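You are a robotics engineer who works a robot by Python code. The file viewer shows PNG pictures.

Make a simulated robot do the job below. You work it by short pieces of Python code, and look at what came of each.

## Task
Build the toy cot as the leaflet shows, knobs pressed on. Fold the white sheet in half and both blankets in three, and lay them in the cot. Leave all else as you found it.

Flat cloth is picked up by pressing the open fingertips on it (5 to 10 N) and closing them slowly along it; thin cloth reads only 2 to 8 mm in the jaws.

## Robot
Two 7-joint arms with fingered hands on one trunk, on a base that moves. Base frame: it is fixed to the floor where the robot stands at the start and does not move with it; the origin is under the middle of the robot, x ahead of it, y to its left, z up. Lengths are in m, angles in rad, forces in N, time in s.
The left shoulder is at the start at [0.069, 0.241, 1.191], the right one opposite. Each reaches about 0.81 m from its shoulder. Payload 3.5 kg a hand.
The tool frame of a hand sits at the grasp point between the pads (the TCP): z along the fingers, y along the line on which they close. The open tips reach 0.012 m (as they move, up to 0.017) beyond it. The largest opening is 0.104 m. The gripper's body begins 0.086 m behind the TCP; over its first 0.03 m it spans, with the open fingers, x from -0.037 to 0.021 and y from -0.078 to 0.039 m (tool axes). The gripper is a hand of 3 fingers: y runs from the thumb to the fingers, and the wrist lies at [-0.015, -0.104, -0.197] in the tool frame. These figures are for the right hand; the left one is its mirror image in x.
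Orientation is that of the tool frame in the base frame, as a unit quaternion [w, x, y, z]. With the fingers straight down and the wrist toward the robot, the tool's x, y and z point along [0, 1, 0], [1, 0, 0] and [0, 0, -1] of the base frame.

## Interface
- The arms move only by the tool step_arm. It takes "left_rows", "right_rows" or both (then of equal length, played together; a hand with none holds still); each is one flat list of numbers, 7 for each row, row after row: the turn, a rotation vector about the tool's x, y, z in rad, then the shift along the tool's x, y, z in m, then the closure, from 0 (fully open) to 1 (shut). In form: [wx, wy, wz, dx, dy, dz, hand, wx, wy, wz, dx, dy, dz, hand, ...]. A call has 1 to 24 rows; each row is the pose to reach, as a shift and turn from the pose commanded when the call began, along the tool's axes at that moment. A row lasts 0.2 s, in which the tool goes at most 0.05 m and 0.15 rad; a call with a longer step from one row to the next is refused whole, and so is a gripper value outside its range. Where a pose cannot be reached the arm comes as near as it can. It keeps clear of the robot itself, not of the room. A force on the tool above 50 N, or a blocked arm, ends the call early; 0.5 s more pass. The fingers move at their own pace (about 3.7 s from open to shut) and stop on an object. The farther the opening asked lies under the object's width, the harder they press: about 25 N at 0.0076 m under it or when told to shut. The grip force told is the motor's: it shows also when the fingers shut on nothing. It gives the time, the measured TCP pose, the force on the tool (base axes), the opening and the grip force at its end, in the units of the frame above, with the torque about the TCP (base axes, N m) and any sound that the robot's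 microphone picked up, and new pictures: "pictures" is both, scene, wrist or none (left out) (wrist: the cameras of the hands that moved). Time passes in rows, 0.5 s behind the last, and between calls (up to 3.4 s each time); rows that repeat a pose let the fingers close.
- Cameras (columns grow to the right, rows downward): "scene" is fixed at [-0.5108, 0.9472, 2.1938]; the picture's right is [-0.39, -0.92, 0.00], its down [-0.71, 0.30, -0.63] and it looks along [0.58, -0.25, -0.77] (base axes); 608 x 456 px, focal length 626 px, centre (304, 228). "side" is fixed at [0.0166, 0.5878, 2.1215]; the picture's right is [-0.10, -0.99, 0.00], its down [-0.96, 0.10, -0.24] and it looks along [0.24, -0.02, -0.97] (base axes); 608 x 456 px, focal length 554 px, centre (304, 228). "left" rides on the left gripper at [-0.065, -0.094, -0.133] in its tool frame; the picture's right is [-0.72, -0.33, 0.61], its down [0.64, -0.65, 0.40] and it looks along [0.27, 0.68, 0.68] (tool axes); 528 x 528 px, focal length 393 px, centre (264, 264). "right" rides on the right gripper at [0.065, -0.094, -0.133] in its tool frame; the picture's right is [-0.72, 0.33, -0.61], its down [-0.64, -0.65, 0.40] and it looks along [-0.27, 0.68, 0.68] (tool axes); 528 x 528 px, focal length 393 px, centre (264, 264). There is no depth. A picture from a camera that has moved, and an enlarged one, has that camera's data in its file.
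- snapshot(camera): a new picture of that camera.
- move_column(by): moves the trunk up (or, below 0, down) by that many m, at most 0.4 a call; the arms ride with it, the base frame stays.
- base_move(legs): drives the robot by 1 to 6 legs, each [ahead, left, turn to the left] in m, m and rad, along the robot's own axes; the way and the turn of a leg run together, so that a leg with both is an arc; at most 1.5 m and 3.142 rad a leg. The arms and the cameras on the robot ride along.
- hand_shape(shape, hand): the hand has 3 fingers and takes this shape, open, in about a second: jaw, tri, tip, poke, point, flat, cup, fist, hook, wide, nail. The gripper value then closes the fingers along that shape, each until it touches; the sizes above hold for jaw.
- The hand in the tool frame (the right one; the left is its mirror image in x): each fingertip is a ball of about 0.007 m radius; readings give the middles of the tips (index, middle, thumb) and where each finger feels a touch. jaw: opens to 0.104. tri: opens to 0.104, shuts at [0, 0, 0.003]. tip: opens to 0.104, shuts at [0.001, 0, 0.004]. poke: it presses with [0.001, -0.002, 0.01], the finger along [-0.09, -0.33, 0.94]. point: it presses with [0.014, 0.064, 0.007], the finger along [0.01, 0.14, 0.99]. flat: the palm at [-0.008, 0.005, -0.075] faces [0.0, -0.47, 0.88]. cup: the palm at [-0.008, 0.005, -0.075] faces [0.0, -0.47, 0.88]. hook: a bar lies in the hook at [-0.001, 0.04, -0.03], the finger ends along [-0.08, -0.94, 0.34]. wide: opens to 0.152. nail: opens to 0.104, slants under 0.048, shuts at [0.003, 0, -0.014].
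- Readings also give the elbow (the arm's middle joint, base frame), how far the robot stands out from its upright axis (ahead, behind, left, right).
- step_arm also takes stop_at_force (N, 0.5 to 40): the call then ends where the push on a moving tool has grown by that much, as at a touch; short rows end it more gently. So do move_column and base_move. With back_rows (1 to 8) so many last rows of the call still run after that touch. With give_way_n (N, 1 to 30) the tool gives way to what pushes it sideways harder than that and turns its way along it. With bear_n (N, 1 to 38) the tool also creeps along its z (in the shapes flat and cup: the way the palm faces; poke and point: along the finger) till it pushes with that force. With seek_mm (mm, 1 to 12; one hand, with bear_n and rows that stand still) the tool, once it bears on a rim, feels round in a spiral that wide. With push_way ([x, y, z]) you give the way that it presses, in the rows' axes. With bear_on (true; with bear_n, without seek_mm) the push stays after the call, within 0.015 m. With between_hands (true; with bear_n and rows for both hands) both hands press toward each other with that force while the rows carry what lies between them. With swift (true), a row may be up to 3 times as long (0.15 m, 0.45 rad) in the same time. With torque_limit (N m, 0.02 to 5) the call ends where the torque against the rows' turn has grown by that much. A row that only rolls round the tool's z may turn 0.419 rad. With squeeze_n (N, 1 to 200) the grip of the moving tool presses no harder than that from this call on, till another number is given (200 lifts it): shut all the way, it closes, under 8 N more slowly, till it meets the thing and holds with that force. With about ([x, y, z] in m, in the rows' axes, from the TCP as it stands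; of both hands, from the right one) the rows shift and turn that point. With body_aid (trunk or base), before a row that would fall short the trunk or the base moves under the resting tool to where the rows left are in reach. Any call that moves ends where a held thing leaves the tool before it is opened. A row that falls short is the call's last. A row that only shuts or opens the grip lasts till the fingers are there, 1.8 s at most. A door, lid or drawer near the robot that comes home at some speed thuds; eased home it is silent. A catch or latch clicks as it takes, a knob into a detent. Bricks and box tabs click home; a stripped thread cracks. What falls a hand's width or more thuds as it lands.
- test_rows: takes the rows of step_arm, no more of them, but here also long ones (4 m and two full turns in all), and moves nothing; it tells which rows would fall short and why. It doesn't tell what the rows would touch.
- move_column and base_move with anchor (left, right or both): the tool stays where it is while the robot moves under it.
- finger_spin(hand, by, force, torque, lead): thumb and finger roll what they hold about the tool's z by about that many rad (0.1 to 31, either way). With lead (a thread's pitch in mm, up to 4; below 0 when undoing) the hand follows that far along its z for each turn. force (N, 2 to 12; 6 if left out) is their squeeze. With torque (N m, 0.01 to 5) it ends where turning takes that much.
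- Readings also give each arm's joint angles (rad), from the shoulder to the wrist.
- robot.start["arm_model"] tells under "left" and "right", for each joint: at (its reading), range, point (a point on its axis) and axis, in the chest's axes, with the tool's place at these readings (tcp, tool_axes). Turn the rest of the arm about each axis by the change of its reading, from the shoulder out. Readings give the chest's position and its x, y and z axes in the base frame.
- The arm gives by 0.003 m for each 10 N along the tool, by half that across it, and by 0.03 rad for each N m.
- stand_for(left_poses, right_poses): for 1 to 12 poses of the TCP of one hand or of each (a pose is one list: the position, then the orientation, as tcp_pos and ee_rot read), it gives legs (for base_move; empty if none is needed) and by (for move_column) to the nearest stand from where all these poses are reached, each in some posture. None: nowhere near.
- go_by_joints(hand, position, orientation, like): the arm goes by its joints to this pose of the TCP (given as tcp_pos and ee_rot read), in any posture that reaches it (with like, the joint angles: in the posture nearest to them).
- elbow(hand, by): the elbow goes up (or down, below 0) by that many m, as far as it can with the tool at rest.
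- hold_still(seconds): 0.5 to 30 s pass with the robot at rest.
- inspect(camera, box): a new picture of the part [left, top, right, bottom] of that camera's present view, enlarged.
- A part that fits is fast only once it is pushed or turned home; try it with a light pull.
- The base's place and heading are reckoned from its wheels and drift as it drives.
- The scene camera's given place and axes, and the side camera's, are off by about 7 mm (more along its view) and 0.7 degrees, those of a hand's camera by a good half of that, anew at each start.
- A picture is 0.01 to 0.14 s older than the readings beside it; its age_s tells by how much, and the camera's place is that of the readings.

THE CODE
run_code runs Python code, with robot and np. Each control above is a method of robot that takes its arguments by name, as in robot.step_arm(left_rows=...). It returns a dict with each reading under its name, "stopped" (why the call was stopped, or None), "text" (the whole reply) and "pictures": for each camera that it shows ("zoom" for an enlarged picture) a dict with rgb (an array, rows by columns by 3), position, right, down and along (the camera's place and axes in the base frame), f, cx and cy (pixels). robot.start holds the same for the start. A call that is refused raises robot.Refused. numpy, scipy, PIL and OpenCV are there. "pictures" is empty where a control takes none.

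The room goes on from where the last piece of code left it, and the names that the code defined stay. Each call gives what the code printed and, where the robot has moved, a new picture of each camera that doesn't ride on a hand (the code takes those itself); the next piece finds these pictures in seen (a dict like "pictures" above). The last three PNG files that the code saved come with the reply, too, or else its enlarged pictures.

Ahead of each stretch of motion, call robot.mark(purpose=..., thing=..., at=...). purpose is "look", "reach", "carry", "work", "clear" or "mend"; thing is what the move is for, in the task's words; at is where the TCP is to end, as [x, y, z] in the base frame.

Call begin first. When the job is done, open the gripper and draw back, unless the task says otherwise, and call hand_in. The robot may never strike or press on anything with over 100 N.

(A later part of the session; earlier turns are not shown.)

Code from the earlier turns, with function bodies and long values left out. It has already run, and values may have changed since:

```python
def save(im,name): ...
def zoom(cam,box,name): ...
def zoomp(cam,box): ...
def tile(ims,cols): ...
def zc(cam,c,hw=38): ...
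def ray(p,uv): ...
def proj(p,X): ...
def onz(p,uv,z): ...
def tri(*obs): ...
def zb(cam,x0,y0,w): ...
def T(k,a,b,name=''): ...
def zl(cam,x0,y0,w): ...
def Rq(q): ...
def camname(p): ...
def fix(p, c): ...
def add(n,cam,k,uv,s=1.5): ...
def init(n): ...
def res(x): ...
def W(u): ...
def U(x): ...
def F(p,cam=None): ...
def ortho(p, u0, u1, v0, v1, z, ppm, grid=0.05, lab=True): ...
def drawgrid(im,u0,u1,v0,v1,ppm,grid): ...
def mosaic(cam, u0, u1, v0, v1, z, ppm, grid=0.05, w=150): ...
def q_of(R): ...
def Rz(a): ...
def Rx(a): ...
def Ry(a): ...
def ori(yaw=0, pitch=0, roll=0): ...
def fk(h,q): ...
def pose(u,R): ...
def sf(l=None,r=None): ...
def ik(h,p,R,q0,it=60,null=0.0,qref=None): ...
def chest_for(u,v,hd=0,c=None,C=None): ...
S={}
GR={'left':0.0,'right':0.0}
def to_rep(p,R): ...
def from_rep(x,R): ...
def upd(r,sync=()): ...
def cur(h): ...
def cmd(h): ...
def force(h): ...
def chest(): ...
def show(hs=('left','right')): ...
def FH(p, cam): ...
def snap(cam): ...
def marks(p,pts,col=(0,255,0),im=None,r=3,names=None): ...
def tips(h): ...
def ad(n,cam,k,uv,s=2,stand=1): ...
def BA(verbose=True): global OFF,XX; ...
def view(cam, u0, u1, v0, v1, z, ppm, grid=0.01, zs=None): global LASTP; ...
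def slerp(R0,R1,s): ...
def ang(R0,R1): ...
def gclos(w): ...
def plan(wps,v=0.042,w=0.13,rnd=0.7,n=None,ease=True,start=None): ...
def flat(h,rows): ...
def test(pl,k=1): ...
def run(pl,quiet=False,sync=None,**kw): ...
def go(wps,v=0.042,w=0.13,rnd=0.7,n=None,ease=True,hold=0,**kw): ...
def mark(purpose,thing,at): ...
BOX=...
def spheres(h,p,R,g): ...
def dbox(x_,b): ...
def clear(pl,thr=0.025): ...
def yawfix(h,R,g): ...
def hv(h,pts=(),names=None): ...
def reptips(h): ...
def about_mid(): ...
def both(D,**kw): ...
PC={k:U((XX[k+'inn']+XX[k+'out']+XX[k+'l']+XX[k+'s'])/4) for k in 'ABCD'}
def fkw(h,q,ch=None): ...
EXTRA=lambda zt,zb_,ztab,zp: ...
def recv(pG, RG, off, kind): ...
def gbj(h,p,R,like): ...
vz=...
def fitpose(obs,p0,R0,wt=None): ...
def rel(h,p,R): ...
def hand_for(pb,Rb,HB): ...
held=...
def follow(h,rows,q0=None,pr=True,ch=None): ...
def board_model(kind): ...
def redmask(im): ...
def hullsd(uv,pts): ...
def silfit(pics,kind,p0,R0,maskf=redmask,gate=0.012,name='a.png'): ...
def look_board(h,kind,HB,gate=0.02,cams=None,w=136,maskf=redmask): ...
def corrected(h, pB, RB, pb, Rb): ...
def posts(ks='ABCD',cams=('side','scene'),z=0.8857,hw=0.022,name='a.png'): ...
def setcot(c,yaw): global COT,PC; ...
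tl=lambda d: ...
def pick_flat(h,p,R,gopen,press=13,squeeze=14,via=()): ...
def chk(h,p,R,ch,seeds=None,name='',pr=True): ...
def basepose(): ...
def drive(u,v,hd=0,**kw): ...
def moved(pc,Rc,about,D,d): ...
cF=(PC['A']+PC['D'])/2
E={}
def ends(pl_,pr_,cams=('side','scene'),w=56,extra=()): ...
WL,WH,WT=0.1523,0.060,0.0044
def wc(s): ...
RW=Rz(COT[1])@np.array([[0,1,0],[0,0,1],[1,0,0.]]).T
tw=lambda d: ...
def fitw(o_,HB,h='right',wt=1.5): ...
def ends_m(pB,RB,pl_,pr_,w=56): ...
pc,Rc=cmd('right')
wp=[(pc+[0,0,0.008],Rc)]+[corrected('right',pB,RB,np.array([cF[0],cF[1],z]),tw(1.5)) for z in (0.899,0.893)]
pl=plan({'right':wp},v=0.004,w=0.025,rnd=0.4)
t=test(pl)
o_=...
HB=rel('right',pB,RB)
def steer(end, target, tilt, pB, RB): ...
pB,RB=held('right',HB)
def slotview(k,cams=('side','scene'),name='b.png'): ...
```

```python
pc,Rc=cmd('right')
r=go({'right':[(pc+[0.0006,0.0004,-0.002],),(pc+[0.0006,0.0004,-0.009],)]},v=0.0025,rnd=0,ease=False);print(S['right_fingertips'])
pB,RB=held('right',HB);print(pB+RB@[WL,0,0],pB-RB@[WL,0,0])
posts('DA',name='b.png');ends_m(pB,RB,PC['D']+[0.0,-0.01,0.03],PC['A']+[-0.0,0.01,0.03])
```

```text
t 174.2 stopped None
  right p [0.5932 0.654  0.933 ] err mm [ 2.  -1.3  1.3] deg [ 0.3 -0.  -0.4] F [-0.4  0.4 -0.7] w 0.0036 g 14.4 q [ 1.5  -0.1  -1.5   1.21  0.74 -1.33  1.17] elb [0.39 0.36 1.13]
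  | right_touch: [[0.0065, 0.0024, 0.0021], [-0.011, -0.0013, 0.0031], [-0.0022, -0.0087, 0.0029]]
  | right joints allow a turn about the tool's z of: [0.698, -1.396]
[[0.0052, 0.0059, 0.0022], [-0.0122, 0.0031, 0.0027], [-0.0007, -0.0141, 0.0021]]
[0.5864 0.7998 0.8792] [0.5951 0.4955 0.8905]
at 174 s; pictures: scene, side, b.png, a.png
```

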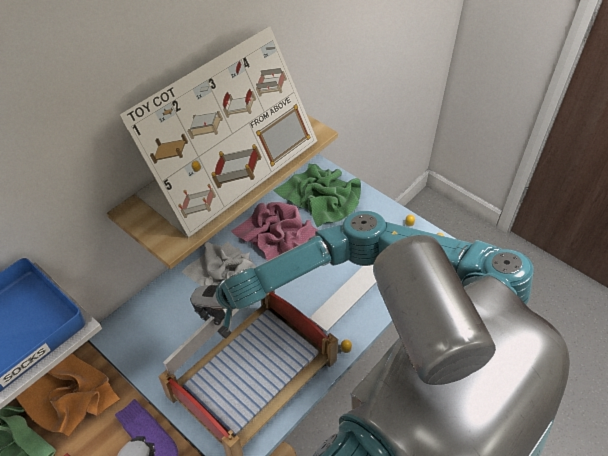

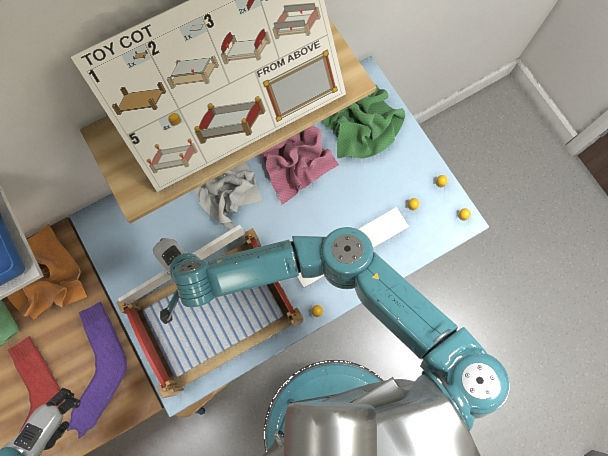

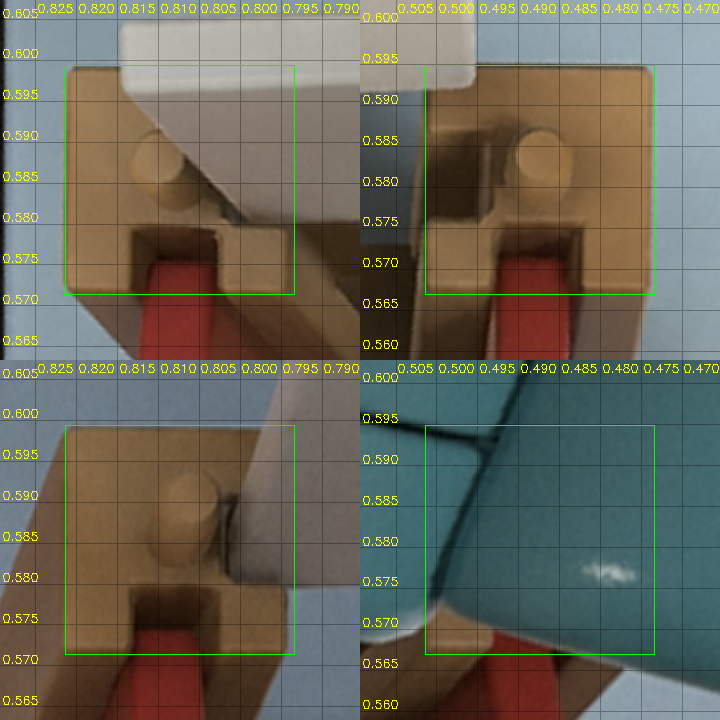

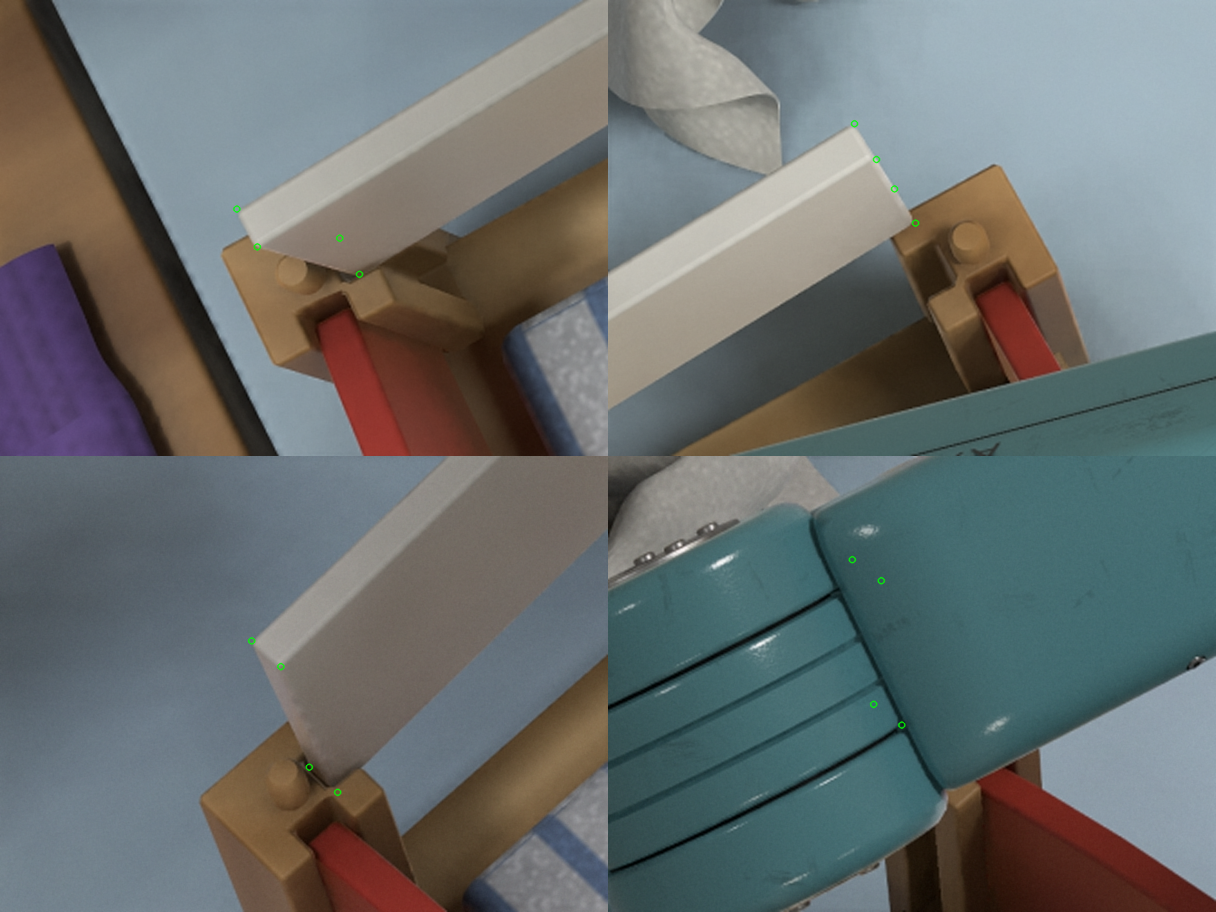

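```python
import inspect as _i
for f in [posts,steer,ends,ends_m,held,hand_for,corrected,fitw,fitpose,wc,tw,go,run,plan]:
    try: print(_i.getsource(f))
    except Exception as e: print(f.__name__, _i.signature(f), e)
show(('left','right'))
print(E)
```

```text
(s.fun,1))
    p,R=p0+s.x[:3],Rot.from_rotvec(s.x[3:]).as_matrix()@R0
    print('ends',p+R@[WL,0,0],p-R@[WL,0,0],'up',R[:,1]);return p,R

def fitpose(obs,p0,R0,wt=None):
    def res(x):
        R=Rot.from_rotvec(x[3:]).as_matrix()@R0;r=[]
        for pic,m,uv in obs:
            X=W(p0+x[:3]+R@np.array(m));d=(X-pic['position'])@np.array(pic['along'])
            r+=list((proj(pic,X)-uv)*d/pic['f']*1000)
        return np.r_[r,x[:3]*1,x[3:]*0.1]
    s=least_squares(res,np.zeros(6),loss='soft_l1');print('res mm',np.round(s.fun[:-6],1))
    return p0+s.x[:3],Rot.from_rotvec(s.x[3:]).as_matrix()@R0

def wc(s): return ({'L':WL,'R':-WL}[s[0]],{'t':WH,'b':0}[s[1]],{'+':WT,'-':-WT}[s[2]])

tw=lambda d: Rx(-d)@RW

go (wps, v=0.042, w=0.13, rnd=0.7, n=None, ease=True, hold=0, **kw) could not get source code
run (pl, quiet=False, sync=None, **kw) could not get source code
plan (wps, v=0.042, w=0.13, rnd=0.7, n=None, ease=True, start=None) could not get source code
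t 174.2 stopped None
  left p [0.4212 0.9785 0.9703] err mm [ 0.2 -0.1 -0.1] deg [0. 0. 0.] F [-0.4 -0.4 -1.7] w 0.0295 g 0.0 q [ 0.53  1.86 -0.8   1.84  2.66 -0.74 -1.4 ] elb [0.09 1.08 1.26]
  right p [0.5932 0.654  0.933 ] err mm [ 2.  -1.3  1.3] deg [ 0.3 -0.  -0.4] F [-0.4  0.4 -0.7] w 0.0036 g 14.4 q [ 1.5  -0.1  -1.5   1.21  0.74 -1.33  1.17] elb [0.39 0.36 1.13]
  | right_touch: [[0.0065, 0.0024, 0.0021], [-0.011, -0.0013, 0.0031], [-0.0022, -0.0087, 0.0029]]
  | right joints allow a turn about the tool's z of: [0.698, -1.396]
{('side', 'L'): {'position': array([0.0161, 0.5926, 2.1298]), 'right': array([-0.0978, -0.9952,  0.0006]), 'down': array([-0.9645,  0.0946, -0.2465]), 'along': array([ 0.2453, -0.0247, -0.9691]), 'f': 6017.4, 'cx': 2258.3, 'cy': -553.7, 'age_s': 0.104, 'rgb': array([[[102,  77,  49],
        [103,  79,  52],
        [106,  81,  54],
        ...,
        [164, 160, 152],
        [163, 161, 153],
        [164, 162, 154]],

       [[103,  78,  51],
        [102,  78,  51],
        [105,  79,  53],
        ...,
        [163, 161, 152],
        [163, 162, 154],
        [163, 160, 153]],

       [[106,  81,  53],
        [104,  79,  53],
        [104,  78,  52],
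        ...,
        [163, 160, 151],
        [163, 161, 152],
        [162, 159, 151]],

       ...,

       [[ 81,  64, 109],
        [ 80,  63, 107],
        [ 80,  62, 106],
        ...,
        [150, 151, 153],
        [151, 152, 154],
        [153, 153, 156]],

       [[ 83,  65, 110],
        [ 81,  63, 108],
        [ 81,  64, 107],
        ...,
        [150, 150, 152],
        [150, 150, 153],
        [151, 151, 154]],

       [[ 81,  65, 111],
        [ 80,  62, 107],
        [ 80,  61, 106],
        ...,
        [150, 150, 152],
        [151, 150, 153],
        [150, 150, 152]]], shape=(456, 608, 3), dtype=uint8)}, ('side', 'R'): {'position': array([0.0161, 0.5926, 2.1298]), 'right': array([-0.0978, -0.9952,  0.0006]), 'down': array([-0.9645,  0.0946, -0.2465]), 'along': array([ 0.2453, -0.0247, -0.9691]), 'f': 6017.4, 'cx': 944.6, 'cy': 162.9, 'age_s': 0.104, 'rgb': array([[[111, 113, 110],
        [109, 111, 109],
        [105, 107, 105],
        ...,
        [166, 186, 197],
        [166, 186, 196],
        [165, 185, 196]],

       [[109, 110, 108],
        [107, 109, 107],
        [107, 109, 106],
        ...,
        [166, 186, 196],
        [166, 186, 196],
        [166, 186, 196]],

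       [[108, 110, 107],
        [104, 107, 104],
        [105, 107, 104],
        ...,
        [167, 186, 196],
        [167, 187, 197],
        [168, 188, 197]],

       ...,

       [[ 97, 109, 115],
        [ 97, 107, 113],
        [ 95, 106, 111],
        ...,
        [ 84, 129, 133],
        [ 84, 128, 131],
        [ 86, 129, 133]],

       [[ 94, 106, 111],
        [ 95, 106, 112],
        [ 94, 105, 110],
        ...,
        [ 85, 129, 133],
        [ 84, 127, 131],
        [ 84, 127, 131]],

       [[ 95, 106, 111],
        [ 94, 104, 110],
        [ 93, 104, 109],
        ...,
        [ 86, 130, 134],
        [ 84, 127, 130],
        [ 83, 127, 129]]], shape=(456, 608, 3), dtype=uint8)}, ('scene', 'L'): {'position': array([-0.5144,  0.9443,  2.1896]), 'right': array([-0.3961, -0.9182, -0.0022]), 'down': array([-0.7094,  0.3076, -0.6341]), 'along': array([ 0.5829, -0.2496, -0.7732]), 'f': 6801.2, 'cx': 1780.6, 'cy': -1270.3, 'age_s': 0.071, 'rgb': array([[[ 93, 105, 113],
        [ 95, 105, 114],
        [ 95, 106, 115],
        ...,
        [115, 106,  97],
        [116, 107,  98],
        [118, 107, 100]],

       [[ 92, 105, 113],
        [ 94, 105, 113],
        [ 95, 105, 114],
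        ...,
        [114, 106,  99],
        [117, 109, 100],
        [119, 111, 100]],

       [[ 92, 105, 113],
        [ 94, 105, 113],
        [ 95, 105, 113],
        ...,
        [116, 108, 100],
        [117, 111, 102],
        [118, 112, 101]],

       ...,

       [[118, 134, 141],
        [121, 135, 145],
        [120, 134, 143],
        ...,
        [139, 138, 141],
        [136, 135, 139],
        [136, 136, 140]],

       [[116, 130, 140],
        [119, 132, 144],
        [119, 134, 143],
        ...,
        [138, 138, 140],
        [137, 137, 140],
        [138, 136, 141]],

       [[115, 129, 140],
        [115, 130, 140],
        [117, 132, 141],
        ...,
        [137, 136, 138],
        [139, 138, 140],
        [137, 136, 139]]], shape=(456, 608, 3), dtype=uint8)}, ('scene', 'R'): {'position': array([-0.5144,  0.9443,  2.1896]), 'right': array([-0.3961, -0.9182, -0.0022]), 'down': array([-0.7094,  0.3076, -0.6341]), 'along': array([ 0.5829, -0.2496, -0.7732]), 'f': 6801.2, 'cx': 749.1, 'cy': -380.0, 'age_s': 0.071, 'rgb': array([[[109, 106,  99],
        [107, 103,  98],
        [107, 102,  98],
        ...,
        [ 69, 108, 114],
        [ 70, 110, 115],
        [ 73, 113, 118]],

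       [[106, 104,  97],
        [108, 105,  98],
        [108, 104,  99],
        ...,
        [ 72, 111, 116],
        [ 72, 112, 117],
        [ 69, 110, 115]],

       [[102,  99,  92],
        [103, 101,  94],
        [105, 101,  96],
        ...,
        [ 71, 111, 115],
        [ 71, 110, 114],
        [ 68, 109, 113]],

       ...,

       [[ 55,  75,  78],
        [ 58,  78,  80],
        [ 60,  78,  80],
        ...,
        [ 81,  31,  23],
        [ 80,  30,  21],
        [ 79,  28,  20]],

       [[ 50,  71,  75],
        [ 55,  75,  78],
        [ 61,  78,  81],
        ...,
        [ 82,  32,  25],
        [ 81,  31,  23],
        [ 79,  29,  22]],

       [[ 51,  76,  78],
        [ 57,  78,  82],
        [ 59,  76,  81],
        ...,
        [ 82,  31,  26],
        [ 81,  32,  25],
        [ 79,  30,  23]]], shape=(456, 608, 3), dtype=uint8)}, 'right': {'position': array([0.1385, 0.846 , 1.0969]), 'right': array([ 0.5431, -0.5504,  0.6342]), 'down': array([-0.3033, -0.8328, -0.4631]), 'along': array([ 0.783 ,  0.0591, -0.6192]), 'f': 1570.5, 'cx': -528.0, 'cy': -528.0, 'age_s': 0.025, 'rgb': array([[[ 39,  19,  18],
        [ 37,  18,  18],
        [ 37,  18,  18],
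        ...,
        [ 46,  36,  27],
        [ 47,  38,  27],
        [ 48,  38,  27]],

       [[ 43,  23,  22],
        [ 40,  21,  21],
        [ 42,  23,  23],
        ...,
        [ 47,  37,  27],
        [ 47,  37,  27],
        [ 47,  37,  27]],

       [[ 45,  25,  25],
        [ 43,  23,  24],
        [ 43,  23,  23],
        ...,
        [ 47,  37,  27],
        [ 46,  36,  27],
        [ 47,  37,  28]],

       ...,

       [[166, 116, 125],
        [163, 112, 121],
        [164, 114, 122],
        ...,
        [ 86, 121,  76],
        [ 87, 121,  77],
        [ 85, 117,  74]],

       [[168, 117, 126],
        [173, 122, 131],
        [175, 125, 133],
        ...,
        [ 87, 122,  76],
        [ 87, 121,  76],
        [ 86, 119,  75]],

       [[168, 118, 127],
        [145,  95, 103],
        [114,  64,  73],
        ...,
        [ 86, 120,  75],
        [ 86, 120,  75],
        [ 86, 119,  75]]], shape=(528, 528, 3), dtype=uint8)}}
at 174 s; pictures: none, as the robot has not moved
```

```python
print(pB,RB,HB,WL,WH,WT,RW,cF)
print(BOX)
posts('DA')
```

```text
[0.5907 0.6477 0.8848] [[-0.0286 -0.005   0.9996]
 [ 0.9989  0.0368  0.0288]
 [-0.0369  0.9993  0.004 ]] (array([-0.0042, -0.004 ,  0.0483]), array([[ 0.9869,  0.0049, -0.161 ],
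       [ 0.1609,  0.0096,  0.9869],
       [ 0.0064, -0.9999,  0.0087]])) 0.1523 0.06 0.0044 [[ 0.014   0.      0.9999]
 [ 0.9999  0.     -0.014 ]
 [ 0.      1.      0.    ]] [0.5831 0.6473 0.8857]
{'shelf': ([0.666, 0.12, 1.093], [0.9, 0.683, 1.111]), 'leaflet': ([0.69, 0.15, 1.1], [0.9, 0.63, 1.37]), 'sockshelf': ([0.656, 0.867, 1.093], [0.9, 1.5, 1.18]), 'table': ([0.325, -0.045, 0.745], [0.9, 1.6, 0.781]), 'wall': ([0.885, -2, 0], [1.2, 3, 3]), 'A': ([np.float64(0.5668558161667137), np.float64(0.4733495672229011), 0.781], [np.float64(0.5948558161667137), np.float64(0.5013495672229011), 0.896]), 'B': ([np.float64(0.35687628612475986), np.float64(0.47628162509412164), 0.781], [np.float64(0.3848762861247599), np.float64(0.5042816250941217), 0.896]), 'C': ([np.float64(0.3613441838332863), np.float64(0.796250432777099), 0.781], [np.float64(0.38934418383328634), np.float64(0.824250432777099), 0.896]), 'D': ([np.float64(0.5713237138752402), np.float64(0.7933183749058784), 0.781], [np.float64(0.5993237138752402), np.float64(0.8213183749058784), 0.896]), 'plate': ([0.362, 0.482, 0.781], [0.588, 0.816, 0.838])}
at 174 s; pictures: a.png
```

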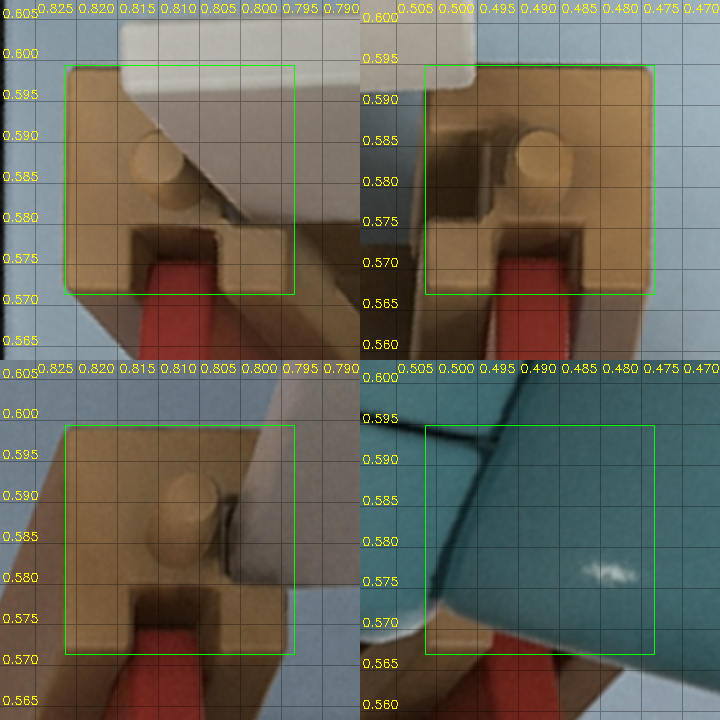

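```python
p,R=cmd('right')[:2]
print(p,cur('right')[0])
mark('carry','white side rail',[0.586,0.654,0.933])
go({'right':[(p+[-0.0072,0,0],Rz(-2.5)@R,1.0)]},n=4)
posts('DA')
```

```text
[0.5912 0.6552 0.9317] [0.5932 0.654  0.933 ]
t 175.4 stopped None
  right p [0.5854 0.6544 0.9322] err mm [ 1.4 -0.8  0.5] deg [-0.1  0.2 -0.1] F [ 0.1 -0.  -1. ] w 0.0034 g 14.1 q [ 1.5  -0.11 -1.5   1.23  0.73 -1.38  1.22] elb [0.39 0.37 1.13]
  | right_touch: [[0.006, 0.0022, 0.0028], [-0.0107, -0.0005, 0.003], [-0.0016, -0.0094, 0.003]]
  | right joints allow a turn about the tool's z of: [0.698, -1.571]
at 175 s; pictures: scene, side, a.png
```

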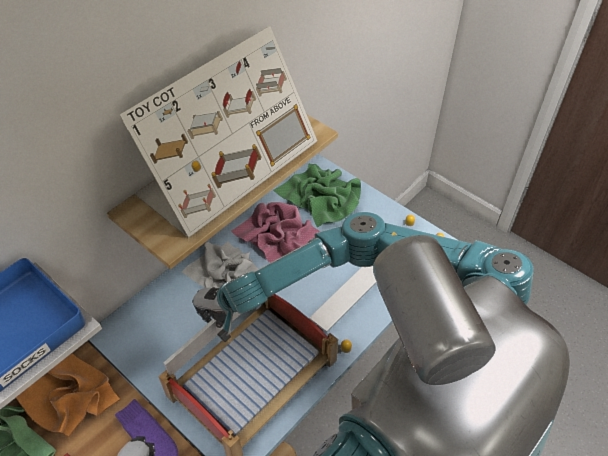

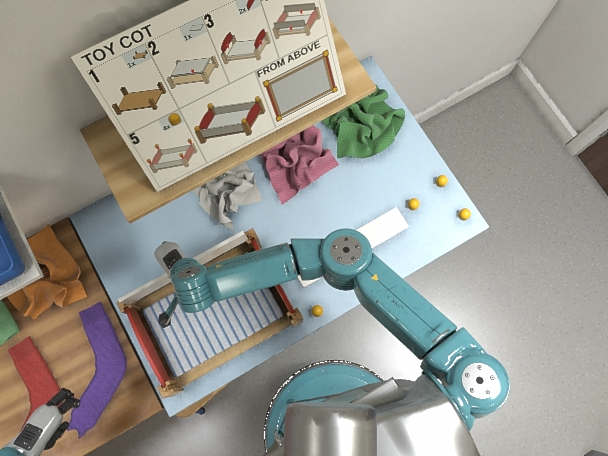

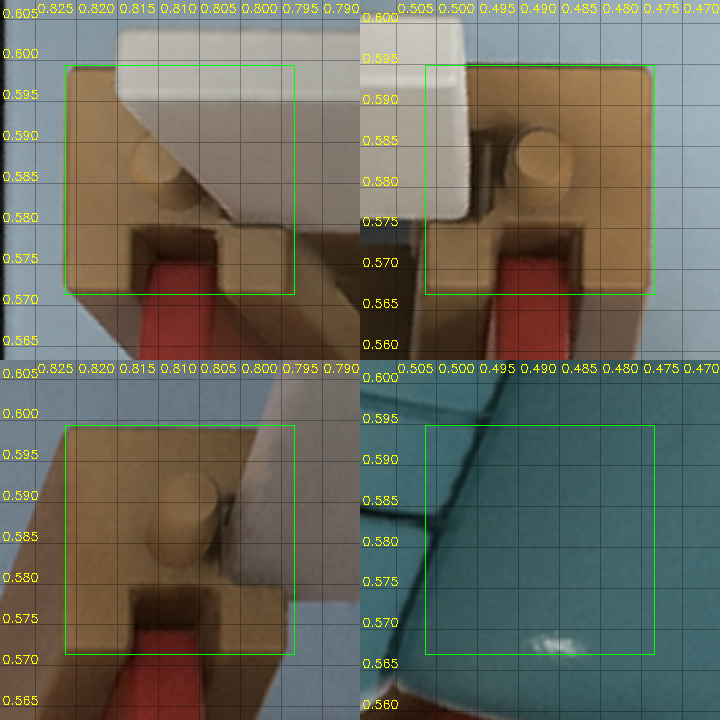

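```python
pB,RB=held('right',HB);print(pB,RB, pB+RB@[WL,0,0], pB-RB@[WL,0,0])
r=ends_m(pB,RB,pB+RB@[WL,0.03,0],pB-RB@[WL,-0.03,0])
print(U(E[('side','L')]['position']),U(E[('scene','L')]['position']))
```

```text
[0.5825 0.6479 0.8841] [[ 0.0097  0.001   1.    ]
 [ 0.999   0.0431 -0.0098]
 [-0.0431  0.9991 -0.0006]] [0.5839 0.8001 0.8775] [0.581  0.4958 0.8907]
[0.2621 0.5318 2.1298] [-0.0731  1.0728  2.1896]
at 175 s; pictures: a.png
```

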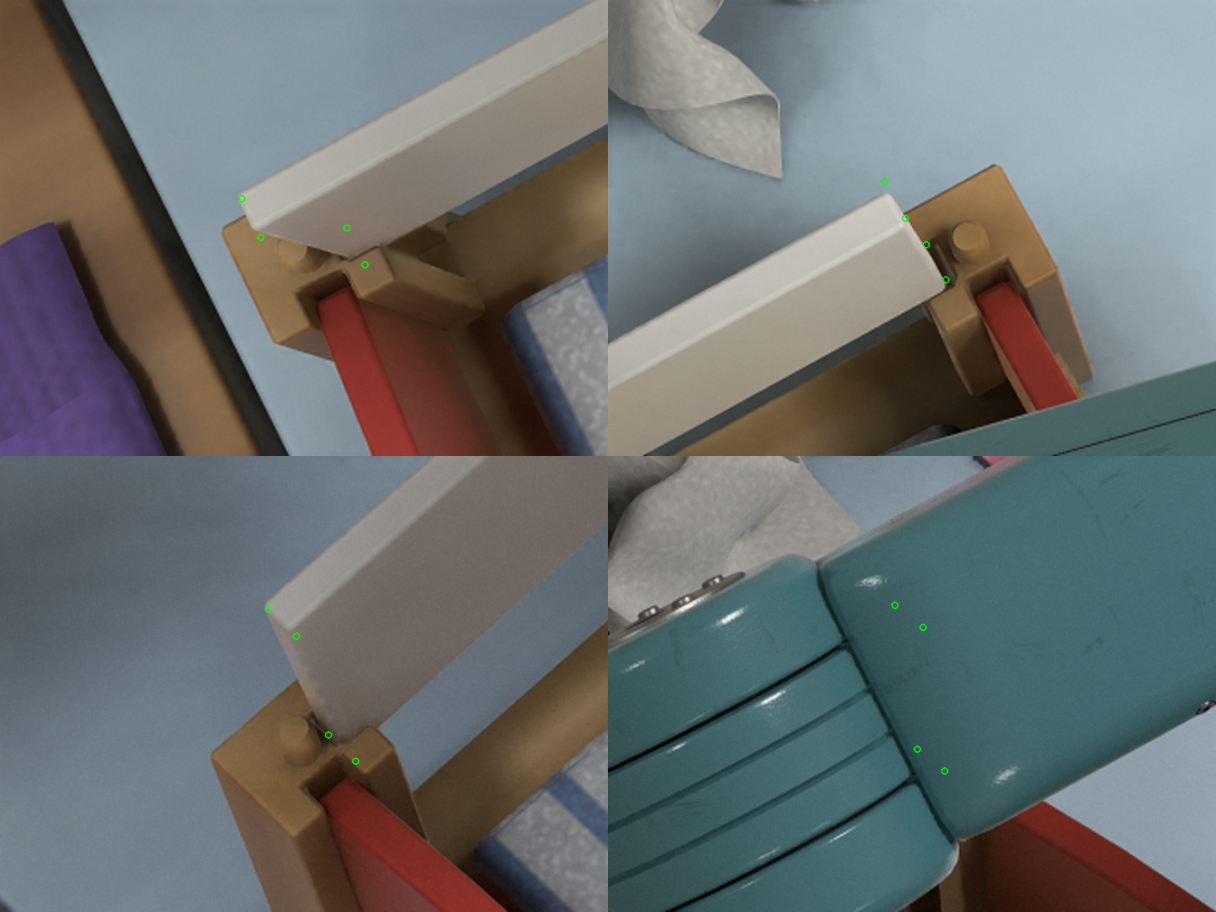

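```python
p,R=cmd('right')[:2]
pB,RB=held('right',HB)
c=pB+RB@[0,0.0,0]
dR=Rx(2.2)   # raise left end, lower right
print((dR@RB)[:,0])
p1=p+[0.0018,0,0]
p2=c+dR@(p-c)+[0.0018,0,-0.0075]
print(p2)
mark('carry','white side rail',[0.587,0.654,0.871])
go({'right':[(p1,Rz(0.25)@R,1.0),(p2,Rz(0.25)@dR@R,1.0)]},n=6,stop_at_force=4)
posts('DA')
```

```text
[ 0.0097  0.9999 -0.0047]
[0.5858 0.6534 0.9245]
t 177.0 stopped None
  right p [0.5879 0.6519 0.9259] err mm [ 2.1 -1.5  1.5] deg [ 0.2 -0.  -0.3] F [-0.4  0.1 -0.2] w 0.0029 g 14.2 q [ 1.48 -0.08 -1.5   1.26  0.7  -1.34  1.25] elb [0.39 0.36 1.12]
  | right_touch: [[0.0059, 0.002, 0.0041], [-0.0114, -0.0013, 0.0028], [-0.0007, -0.0086, 0.0027]]
  | right joints allow a turn about the tool's z of: [0.698, -1.571]
at 177 s; pictures: scene, side, a.png
```

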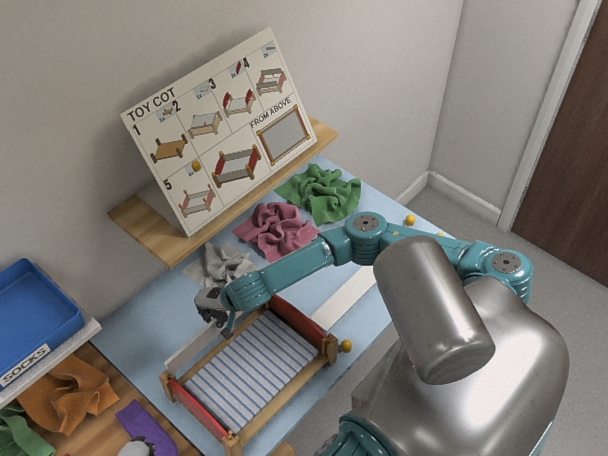

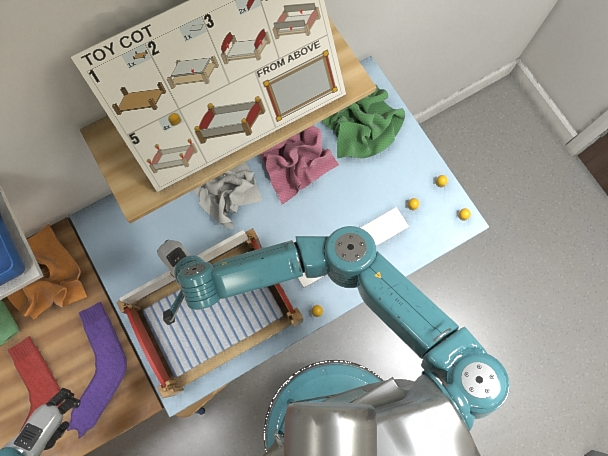

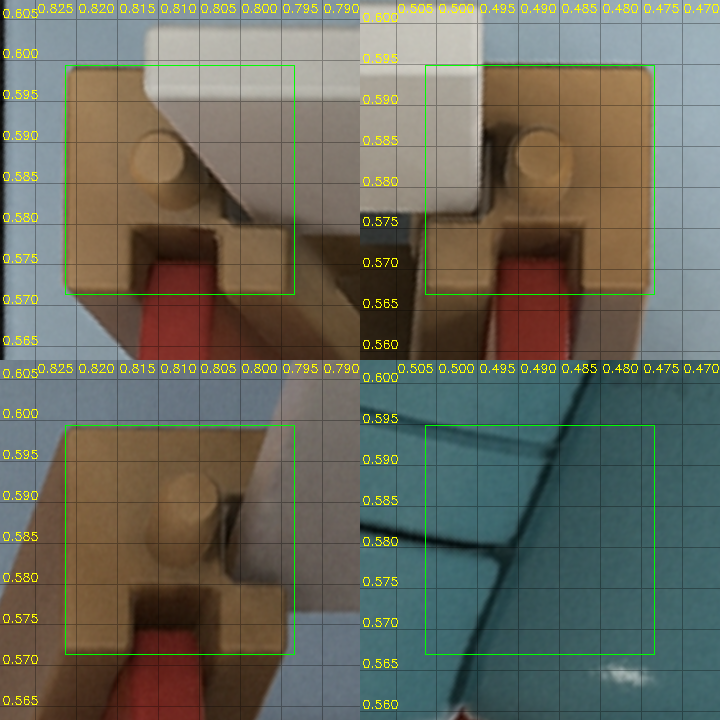

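```python
p,R=cmd('right')[:2]
go({'right':[(p+[0.0,0.0005,-0.058],R,1.0)]},n=10,stop_at_force=5)
pB,RB=held('right',HB);print(pB,pB+RB@[WL,0,0], pB-RB@[WL,0,0])
posts('DA')
```

```text
t 179.9 stopped None
  right p [0.5872 0.6529 0.8683] err mm [ 1.4 -1.1  1.9] deg [ 0.3 -0.1 -0.4] F [-1.6 -0.4  1.5] w 0.0029 g 13.7 q [ 1.39 -0.09 -1.57  1.18  0.63 -1.24  1.28] elb [0.38 0.36 1.1 ]
  | right_touch: [[0.0057, 0.0017, 0.004], [-0.0109, -0.0012, 0.0029], [0.0, -0.0095, 0.0027]]
  | right joints allow a turn about the tool's z of: [0.698, -1.396]
[0.5846 0.6485 0.8199] [0.5863 0.8008 0.8202] [0.5828 0.4962 0.8197]
at 180 s; pictures: scene, side, a.png
```

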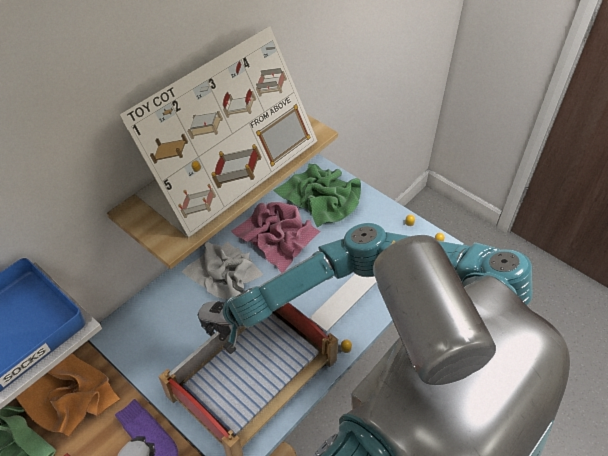

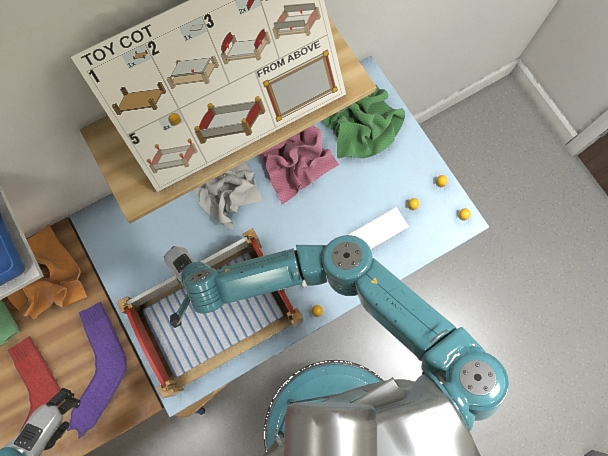

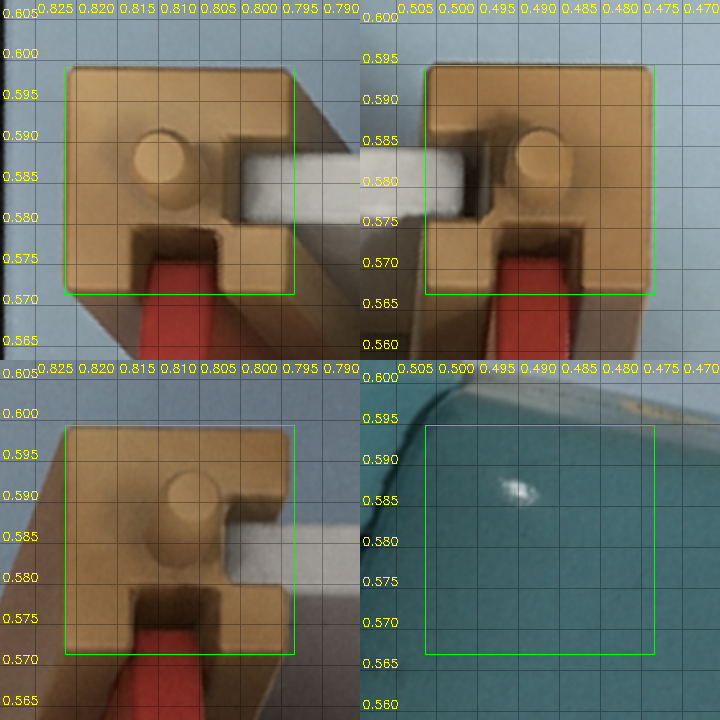

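```python
im=mosaic('side',0.31,0.55,-0.05,0.50,0.79,1900)
save(im,'a.png')
```

```text
at 180 s; pictures: a.png
```

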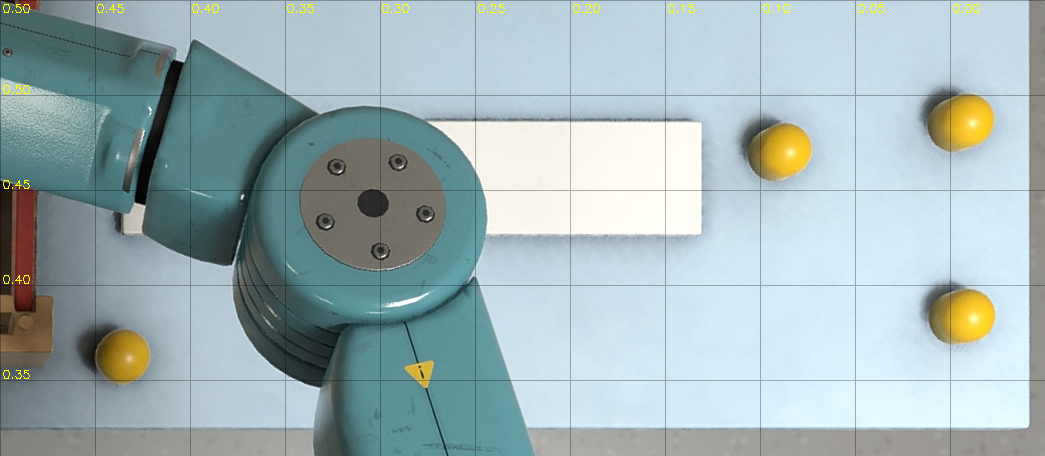

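```python
p,R=cmd('right')[:2]
g=gclos(0.022)
mark('clear','white side rail',[0.58,0.65,0.93])
go({'right':[(p,R,g)]},n=1)
upd(S,('right',))
p,R=cmd('right')[:2]
g2=gclos(0.078)
pl=plan({'right':[(p+[0,0,0.03],R,g),(np.array([0.575,0.63,0.935]),ori(5),gclos(0.04)),(np.array([0.50,0.42,0.935]),ori(0),g2),(np.array([0.4567,0.288,0.85]),ori(0),g2),(np.array([0.4567,0.285,0.803]),ori(0),g2)]})
print(test(pl));print(clear(pl,0.012))
```

```text
t 181.3 stopped None
  right p [0.5874 0.6527 0.8672] err mm [ 1.6 -1.2  0.8] deg [ 0.1 -0.1 -0.3] F [-0.5  0.   0.8] w 0.0228 g 0.1 q [ 1.39 -0.1  -1.57  1.18  0.63 -1.23  1.28] elb [0.38 0.36 1.1 ]
  | left_mean force: [-0.27, -0.41, -1.25]
  | right_mean force: [-0.52, -0.32, 1.2]
  | right joints allow a turn about the tool's z of: [0.698, -1.396]
test: every row is in reach
right fingertips at the last pose, as now bent (base frame): [[0.303, 0.473, 0.8], [0.31, 0.458, 0.8], [0.271, 0.452, 0.801]]
every row is in reach
right fingertips at the last pose, as now bent (base frame): [[0.303, 0.473, 0.8], [0.31, 0.458, 0.8], [0.271, 0.452, 0.801]]
rows 14 close: {}
None
at 181 s; pictures: scene, side
```

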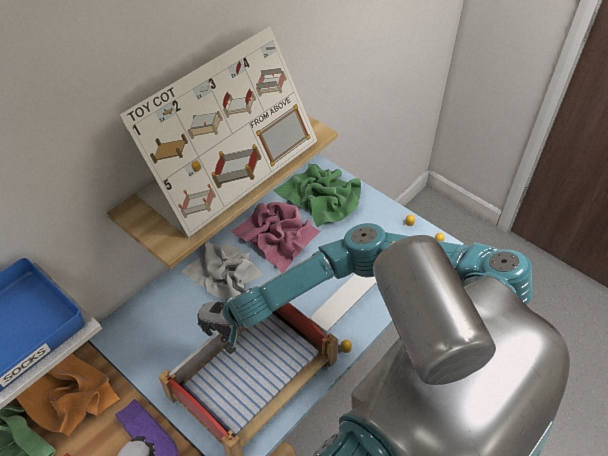

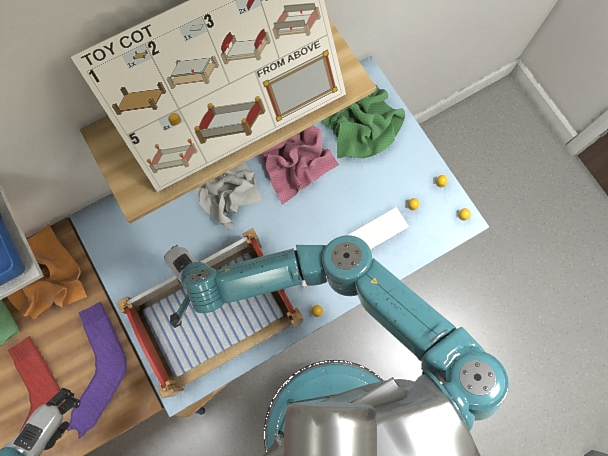

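```python
mark('reach','second white side rail',[0.4567,0.285,0.793])
pl=plan({'right':[(p+[0,0,0.03],R,g),(np.array([0.575,0.63,0.935]),ori(5),gclos(0.04)),(np.array([0.50,0.42,0.935]),ori(0),g2),(np.array([0.4567,0.288,0.85]),ori(0),g2),(np.array([0.4567,0.285,0.801]),ori(0),g2)]})
run(pl)
print(tips('right'))
save(hv('right',[[0.4265,0.283,0.79],[0.4865,0.283,0.79]]),'a.png')
```

```text
t 184.6 stopped None
  right p [0.4572 0.2847 0.8019] err mm [ 0.5 -0.3  0.9] deg [-0.3  0.1  0.3] F [-0.5 -0.1  0.4] w 0.0785 g 0.1 q [ 1.12  1.13 -1.64  2.18  0.32 -1.06  1.44] elb [0.23 0.04 1.1 ]
  | right joints allow a turn about the tool's z of: [1.92, -0.698]
[[0.5034 0.2911 0.7982]
 [0.504  0.2744 0.7979]
 [0.4101 0.2847 0.7987]]
at 185 s; pictures: scene, side, a.png
```

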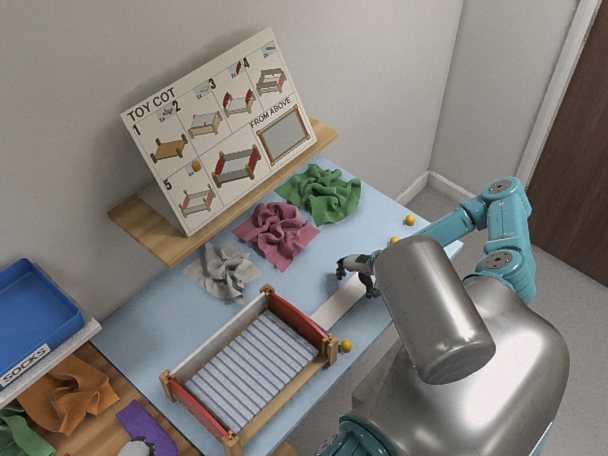

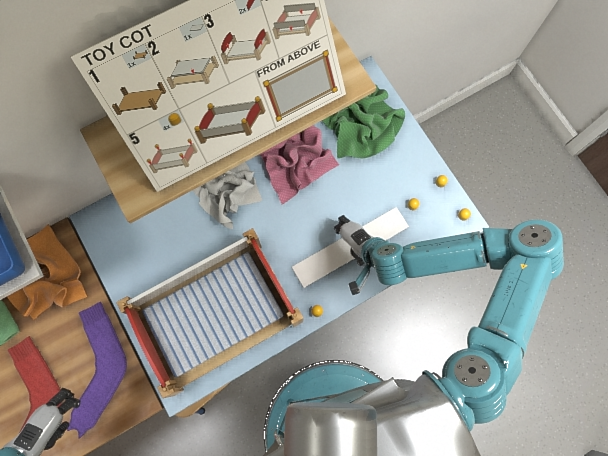

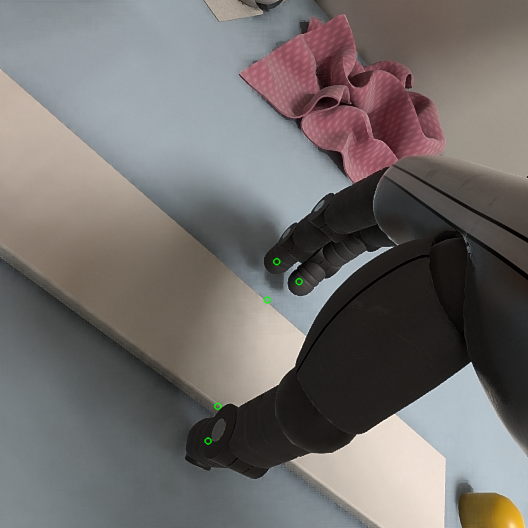

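```python
z=0.7920
go({'right':[(np.array([0.4562,0.285,z]),ori(0),gclos(0.07))]},n=2)
go({'right':[(np.array([0.4562,0.285,z]),ori(0),gclos(0.05))]},n=1,squeeze_n=6)
print(tips('right'))
```

```text
t 185.5 stopped None
  right p [0.4572 0.2845 0.7933] err mm [ 1.  -0.5  1.3] deg [-0.3  0.1  0.3] F [-0.5 -0.3  0.3] w 0.0662 g 0.1 q [ 1.1   1.12 -1.64  2.15  0.29 -1.04  1.45] elb [0.23 0.05 1.1 ]
  | right joints allow a turn about the tool's z of: [1.92, -0.698]
t 186.9 stopped None
  right p [0.4572 0.2846 0.7944] err mm [ 1.  -0.4  2.4] deg [-0.3 -0.   0.3] F [-0.6 -0.3  3. ] w 0.0541 g 4.9 q [ 1.1   1.12 -1.64  2.16  0.3  -1.05  1.44] elb [0.23 0.05 1.1 ]
  | left_mean force: [-0.36, -0.02, -1.12]
  | right_mean force: [-0.32, -0.29, 1.09]
  | right_touch: [[0.0064, 0.0293, 0.0077], [-0.0106, 0.0294, 0.0068], [0.0002, -0.0299, 0.0075]]
  | right joints allow a turn about the tool's z of: [1.92, -0.698]
[[0.4907 0.2903 0.7903]
 [0.4913 0.2734 0.7904]
 [0.4218 0.2844 0.7911]]
at 187 s; pictures: scene, side
```

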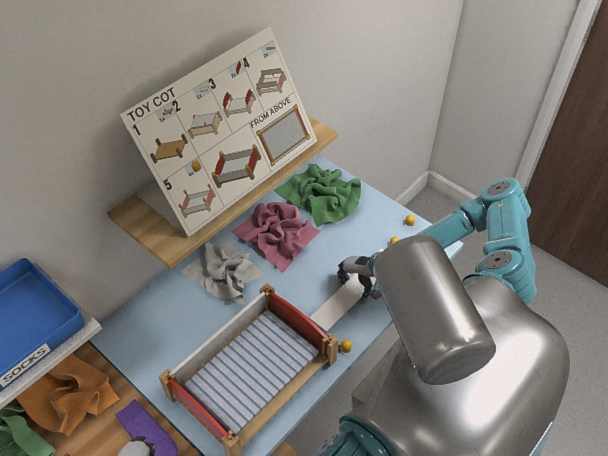

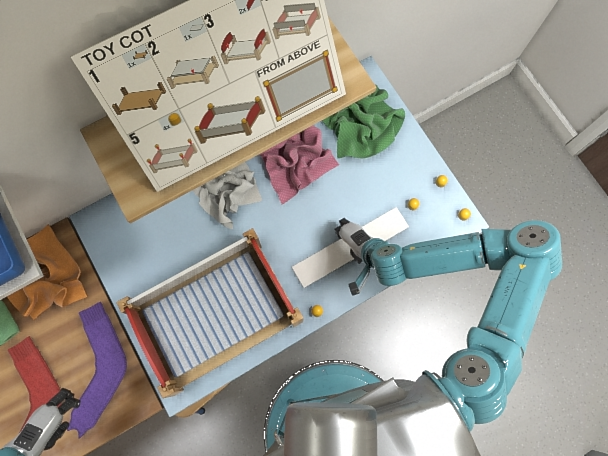

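```python
mark('carry','second white side rail',[0.3245,0.232,0.793])
g=GR['right']
wp=[(np.array([0.4562-d,0.285-s,z]),ori(0),g) for d,s in [(0.02,0.008),(0.04,0.022),(0.06,0.04),(0.075,0.053)]]
go({'right':wp},v=0.014)
print(tips('right'))
save(mosaic('side',0.28,0.55,-0.05,0.50,0.79,1900),'a.png')
```

```text
t 189.0 stopped None
  right p [0.3836 0.232  0.7949] err mm [2.4 0.  2.9] deg [-0.3 -0.2  0.5] F [1.4 1.3 4.4] w 0.0534 g 5.6 q [ 0.96  1.4  -1.67  2.33  0.1  -0.92  1.52] elb [0.16 0.01 1.14]
  | right_touch: [[0.006, 0.0299, 0.0083], [-0.0111, 0.0298, 0.0077], [0.0002, -0.0292, 0.0078]]
  | right joints allow a turn about the tool's z of: [1.745, -0.524]
[[0.4173 0.2382 0.7914]
 [0.4177 0.2209 0.791 ]
 [0.3482 0.2317 0.7915]]
at 189 s; pictures: scene, side, a.png
```

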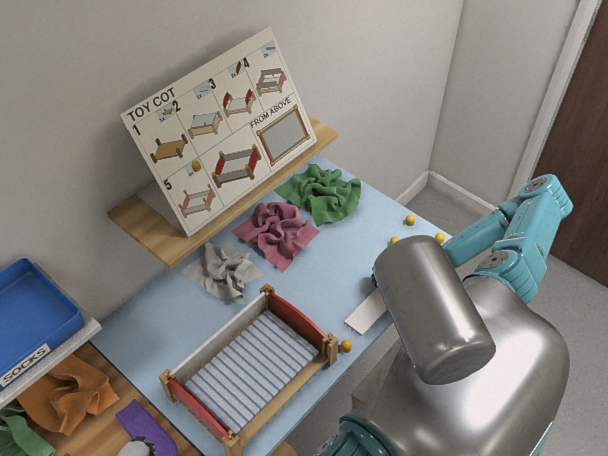

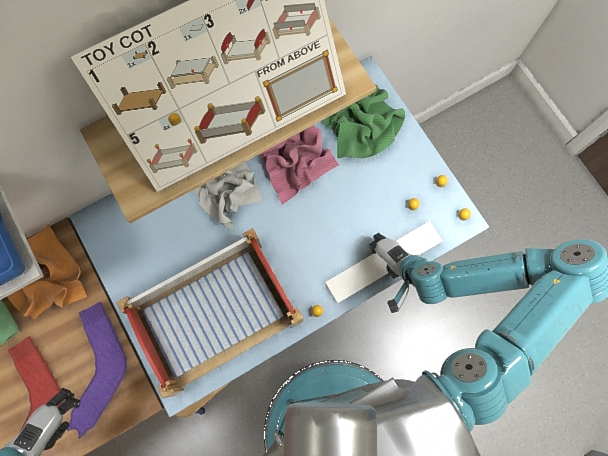

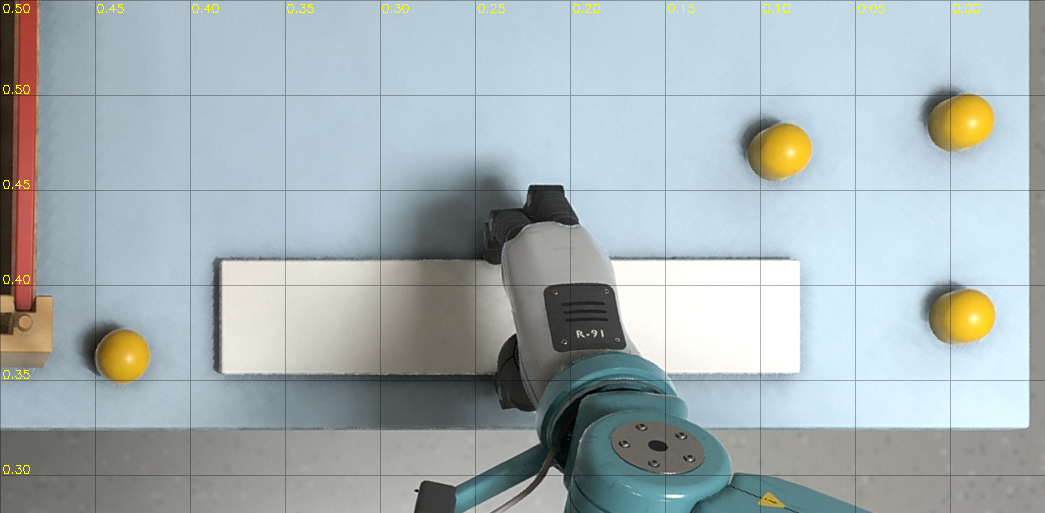

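```python
vv=0.2335
g=gclos(0.069)
wpull=[(np.array([0.3812,vv,0.7918]),ori(0),g),(np.array([0.3235,vv,0.7918]),ori(0),g)]
g34=gclos(0.034)
wsw=[(np.array([0.325,vv,0.815]),ori(0,3),g),(np.array([0.29,vv,0.818]),ori(0,30),g34),(np.array([0.272,vv,0.792]),ori(0,70),g34),(np.array([0.298,vv,0.7875]),ori(0,80),g34),(np.array([0.3125,vv,0.7872]),ori(0,80),g34)]
pl=plan({'right':wpull+wsw})
print(type(pl), pl.keys() if isinstance(pl,dict) else len(pl))
print(test(pl))
try:
    follow('right',pl['right'])
except Exception as e: print('err',e)
```

```text
<class 'dict'> dict_keys(['right'])
test: right hand would fall short: row 4 (row 4: joint 4 at its end (1 is at the shoulder); short by 0.007 m and 0.052 rad; another posture of the arm reaches the last pose; with body_aid the robot looks for a place from which the rows are in reach)
right fingertips at the last pose, as now bent (base frame): [[0.185, 0.363, 0.82], [0.193, 0.348, 0.821], [0.176, 0.352, 0.754]]
right hand would fall short: row 4 (row 4: joint 4 at its end (1 is at the shoulder); short by 0.007 m and 0.052 rad; another posture of the arm reaches the last pose; with body_aid the robot looks for a place from which the rows are in reach)
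right fingertips at the last pose, as now bent (base frame): [[0.185, 0.363, 0.82], [0.193, 0.348, 0.821], [0.176, 0.352, 0.754]]
right q..,err,elbow
[[ 0.68  1.52 -1.6   2.49 -0.24 -0.99  1.71  0.    0.12  0.    1.15]
 [ 0.31  1.48 -1.64  2.44 -1.05 -1.25  2.1   0.    0.11  0.01  1.14]
 [ 0.01  1.27 -1.53  2.13 -1.54 -1.53  2.28  0.    0.09  0.03  1.07]
 [-0.16  1.   -1.32  1.7  -1.87 -1.74  2.45  0.    0.05  0.07  1.01]
 [-0.12  0.81 -1.15  1.4  -2.02 -1.79  2.61  0.    0.05  0.1   0.97]]
at 189 s; pictures: scene, side
```

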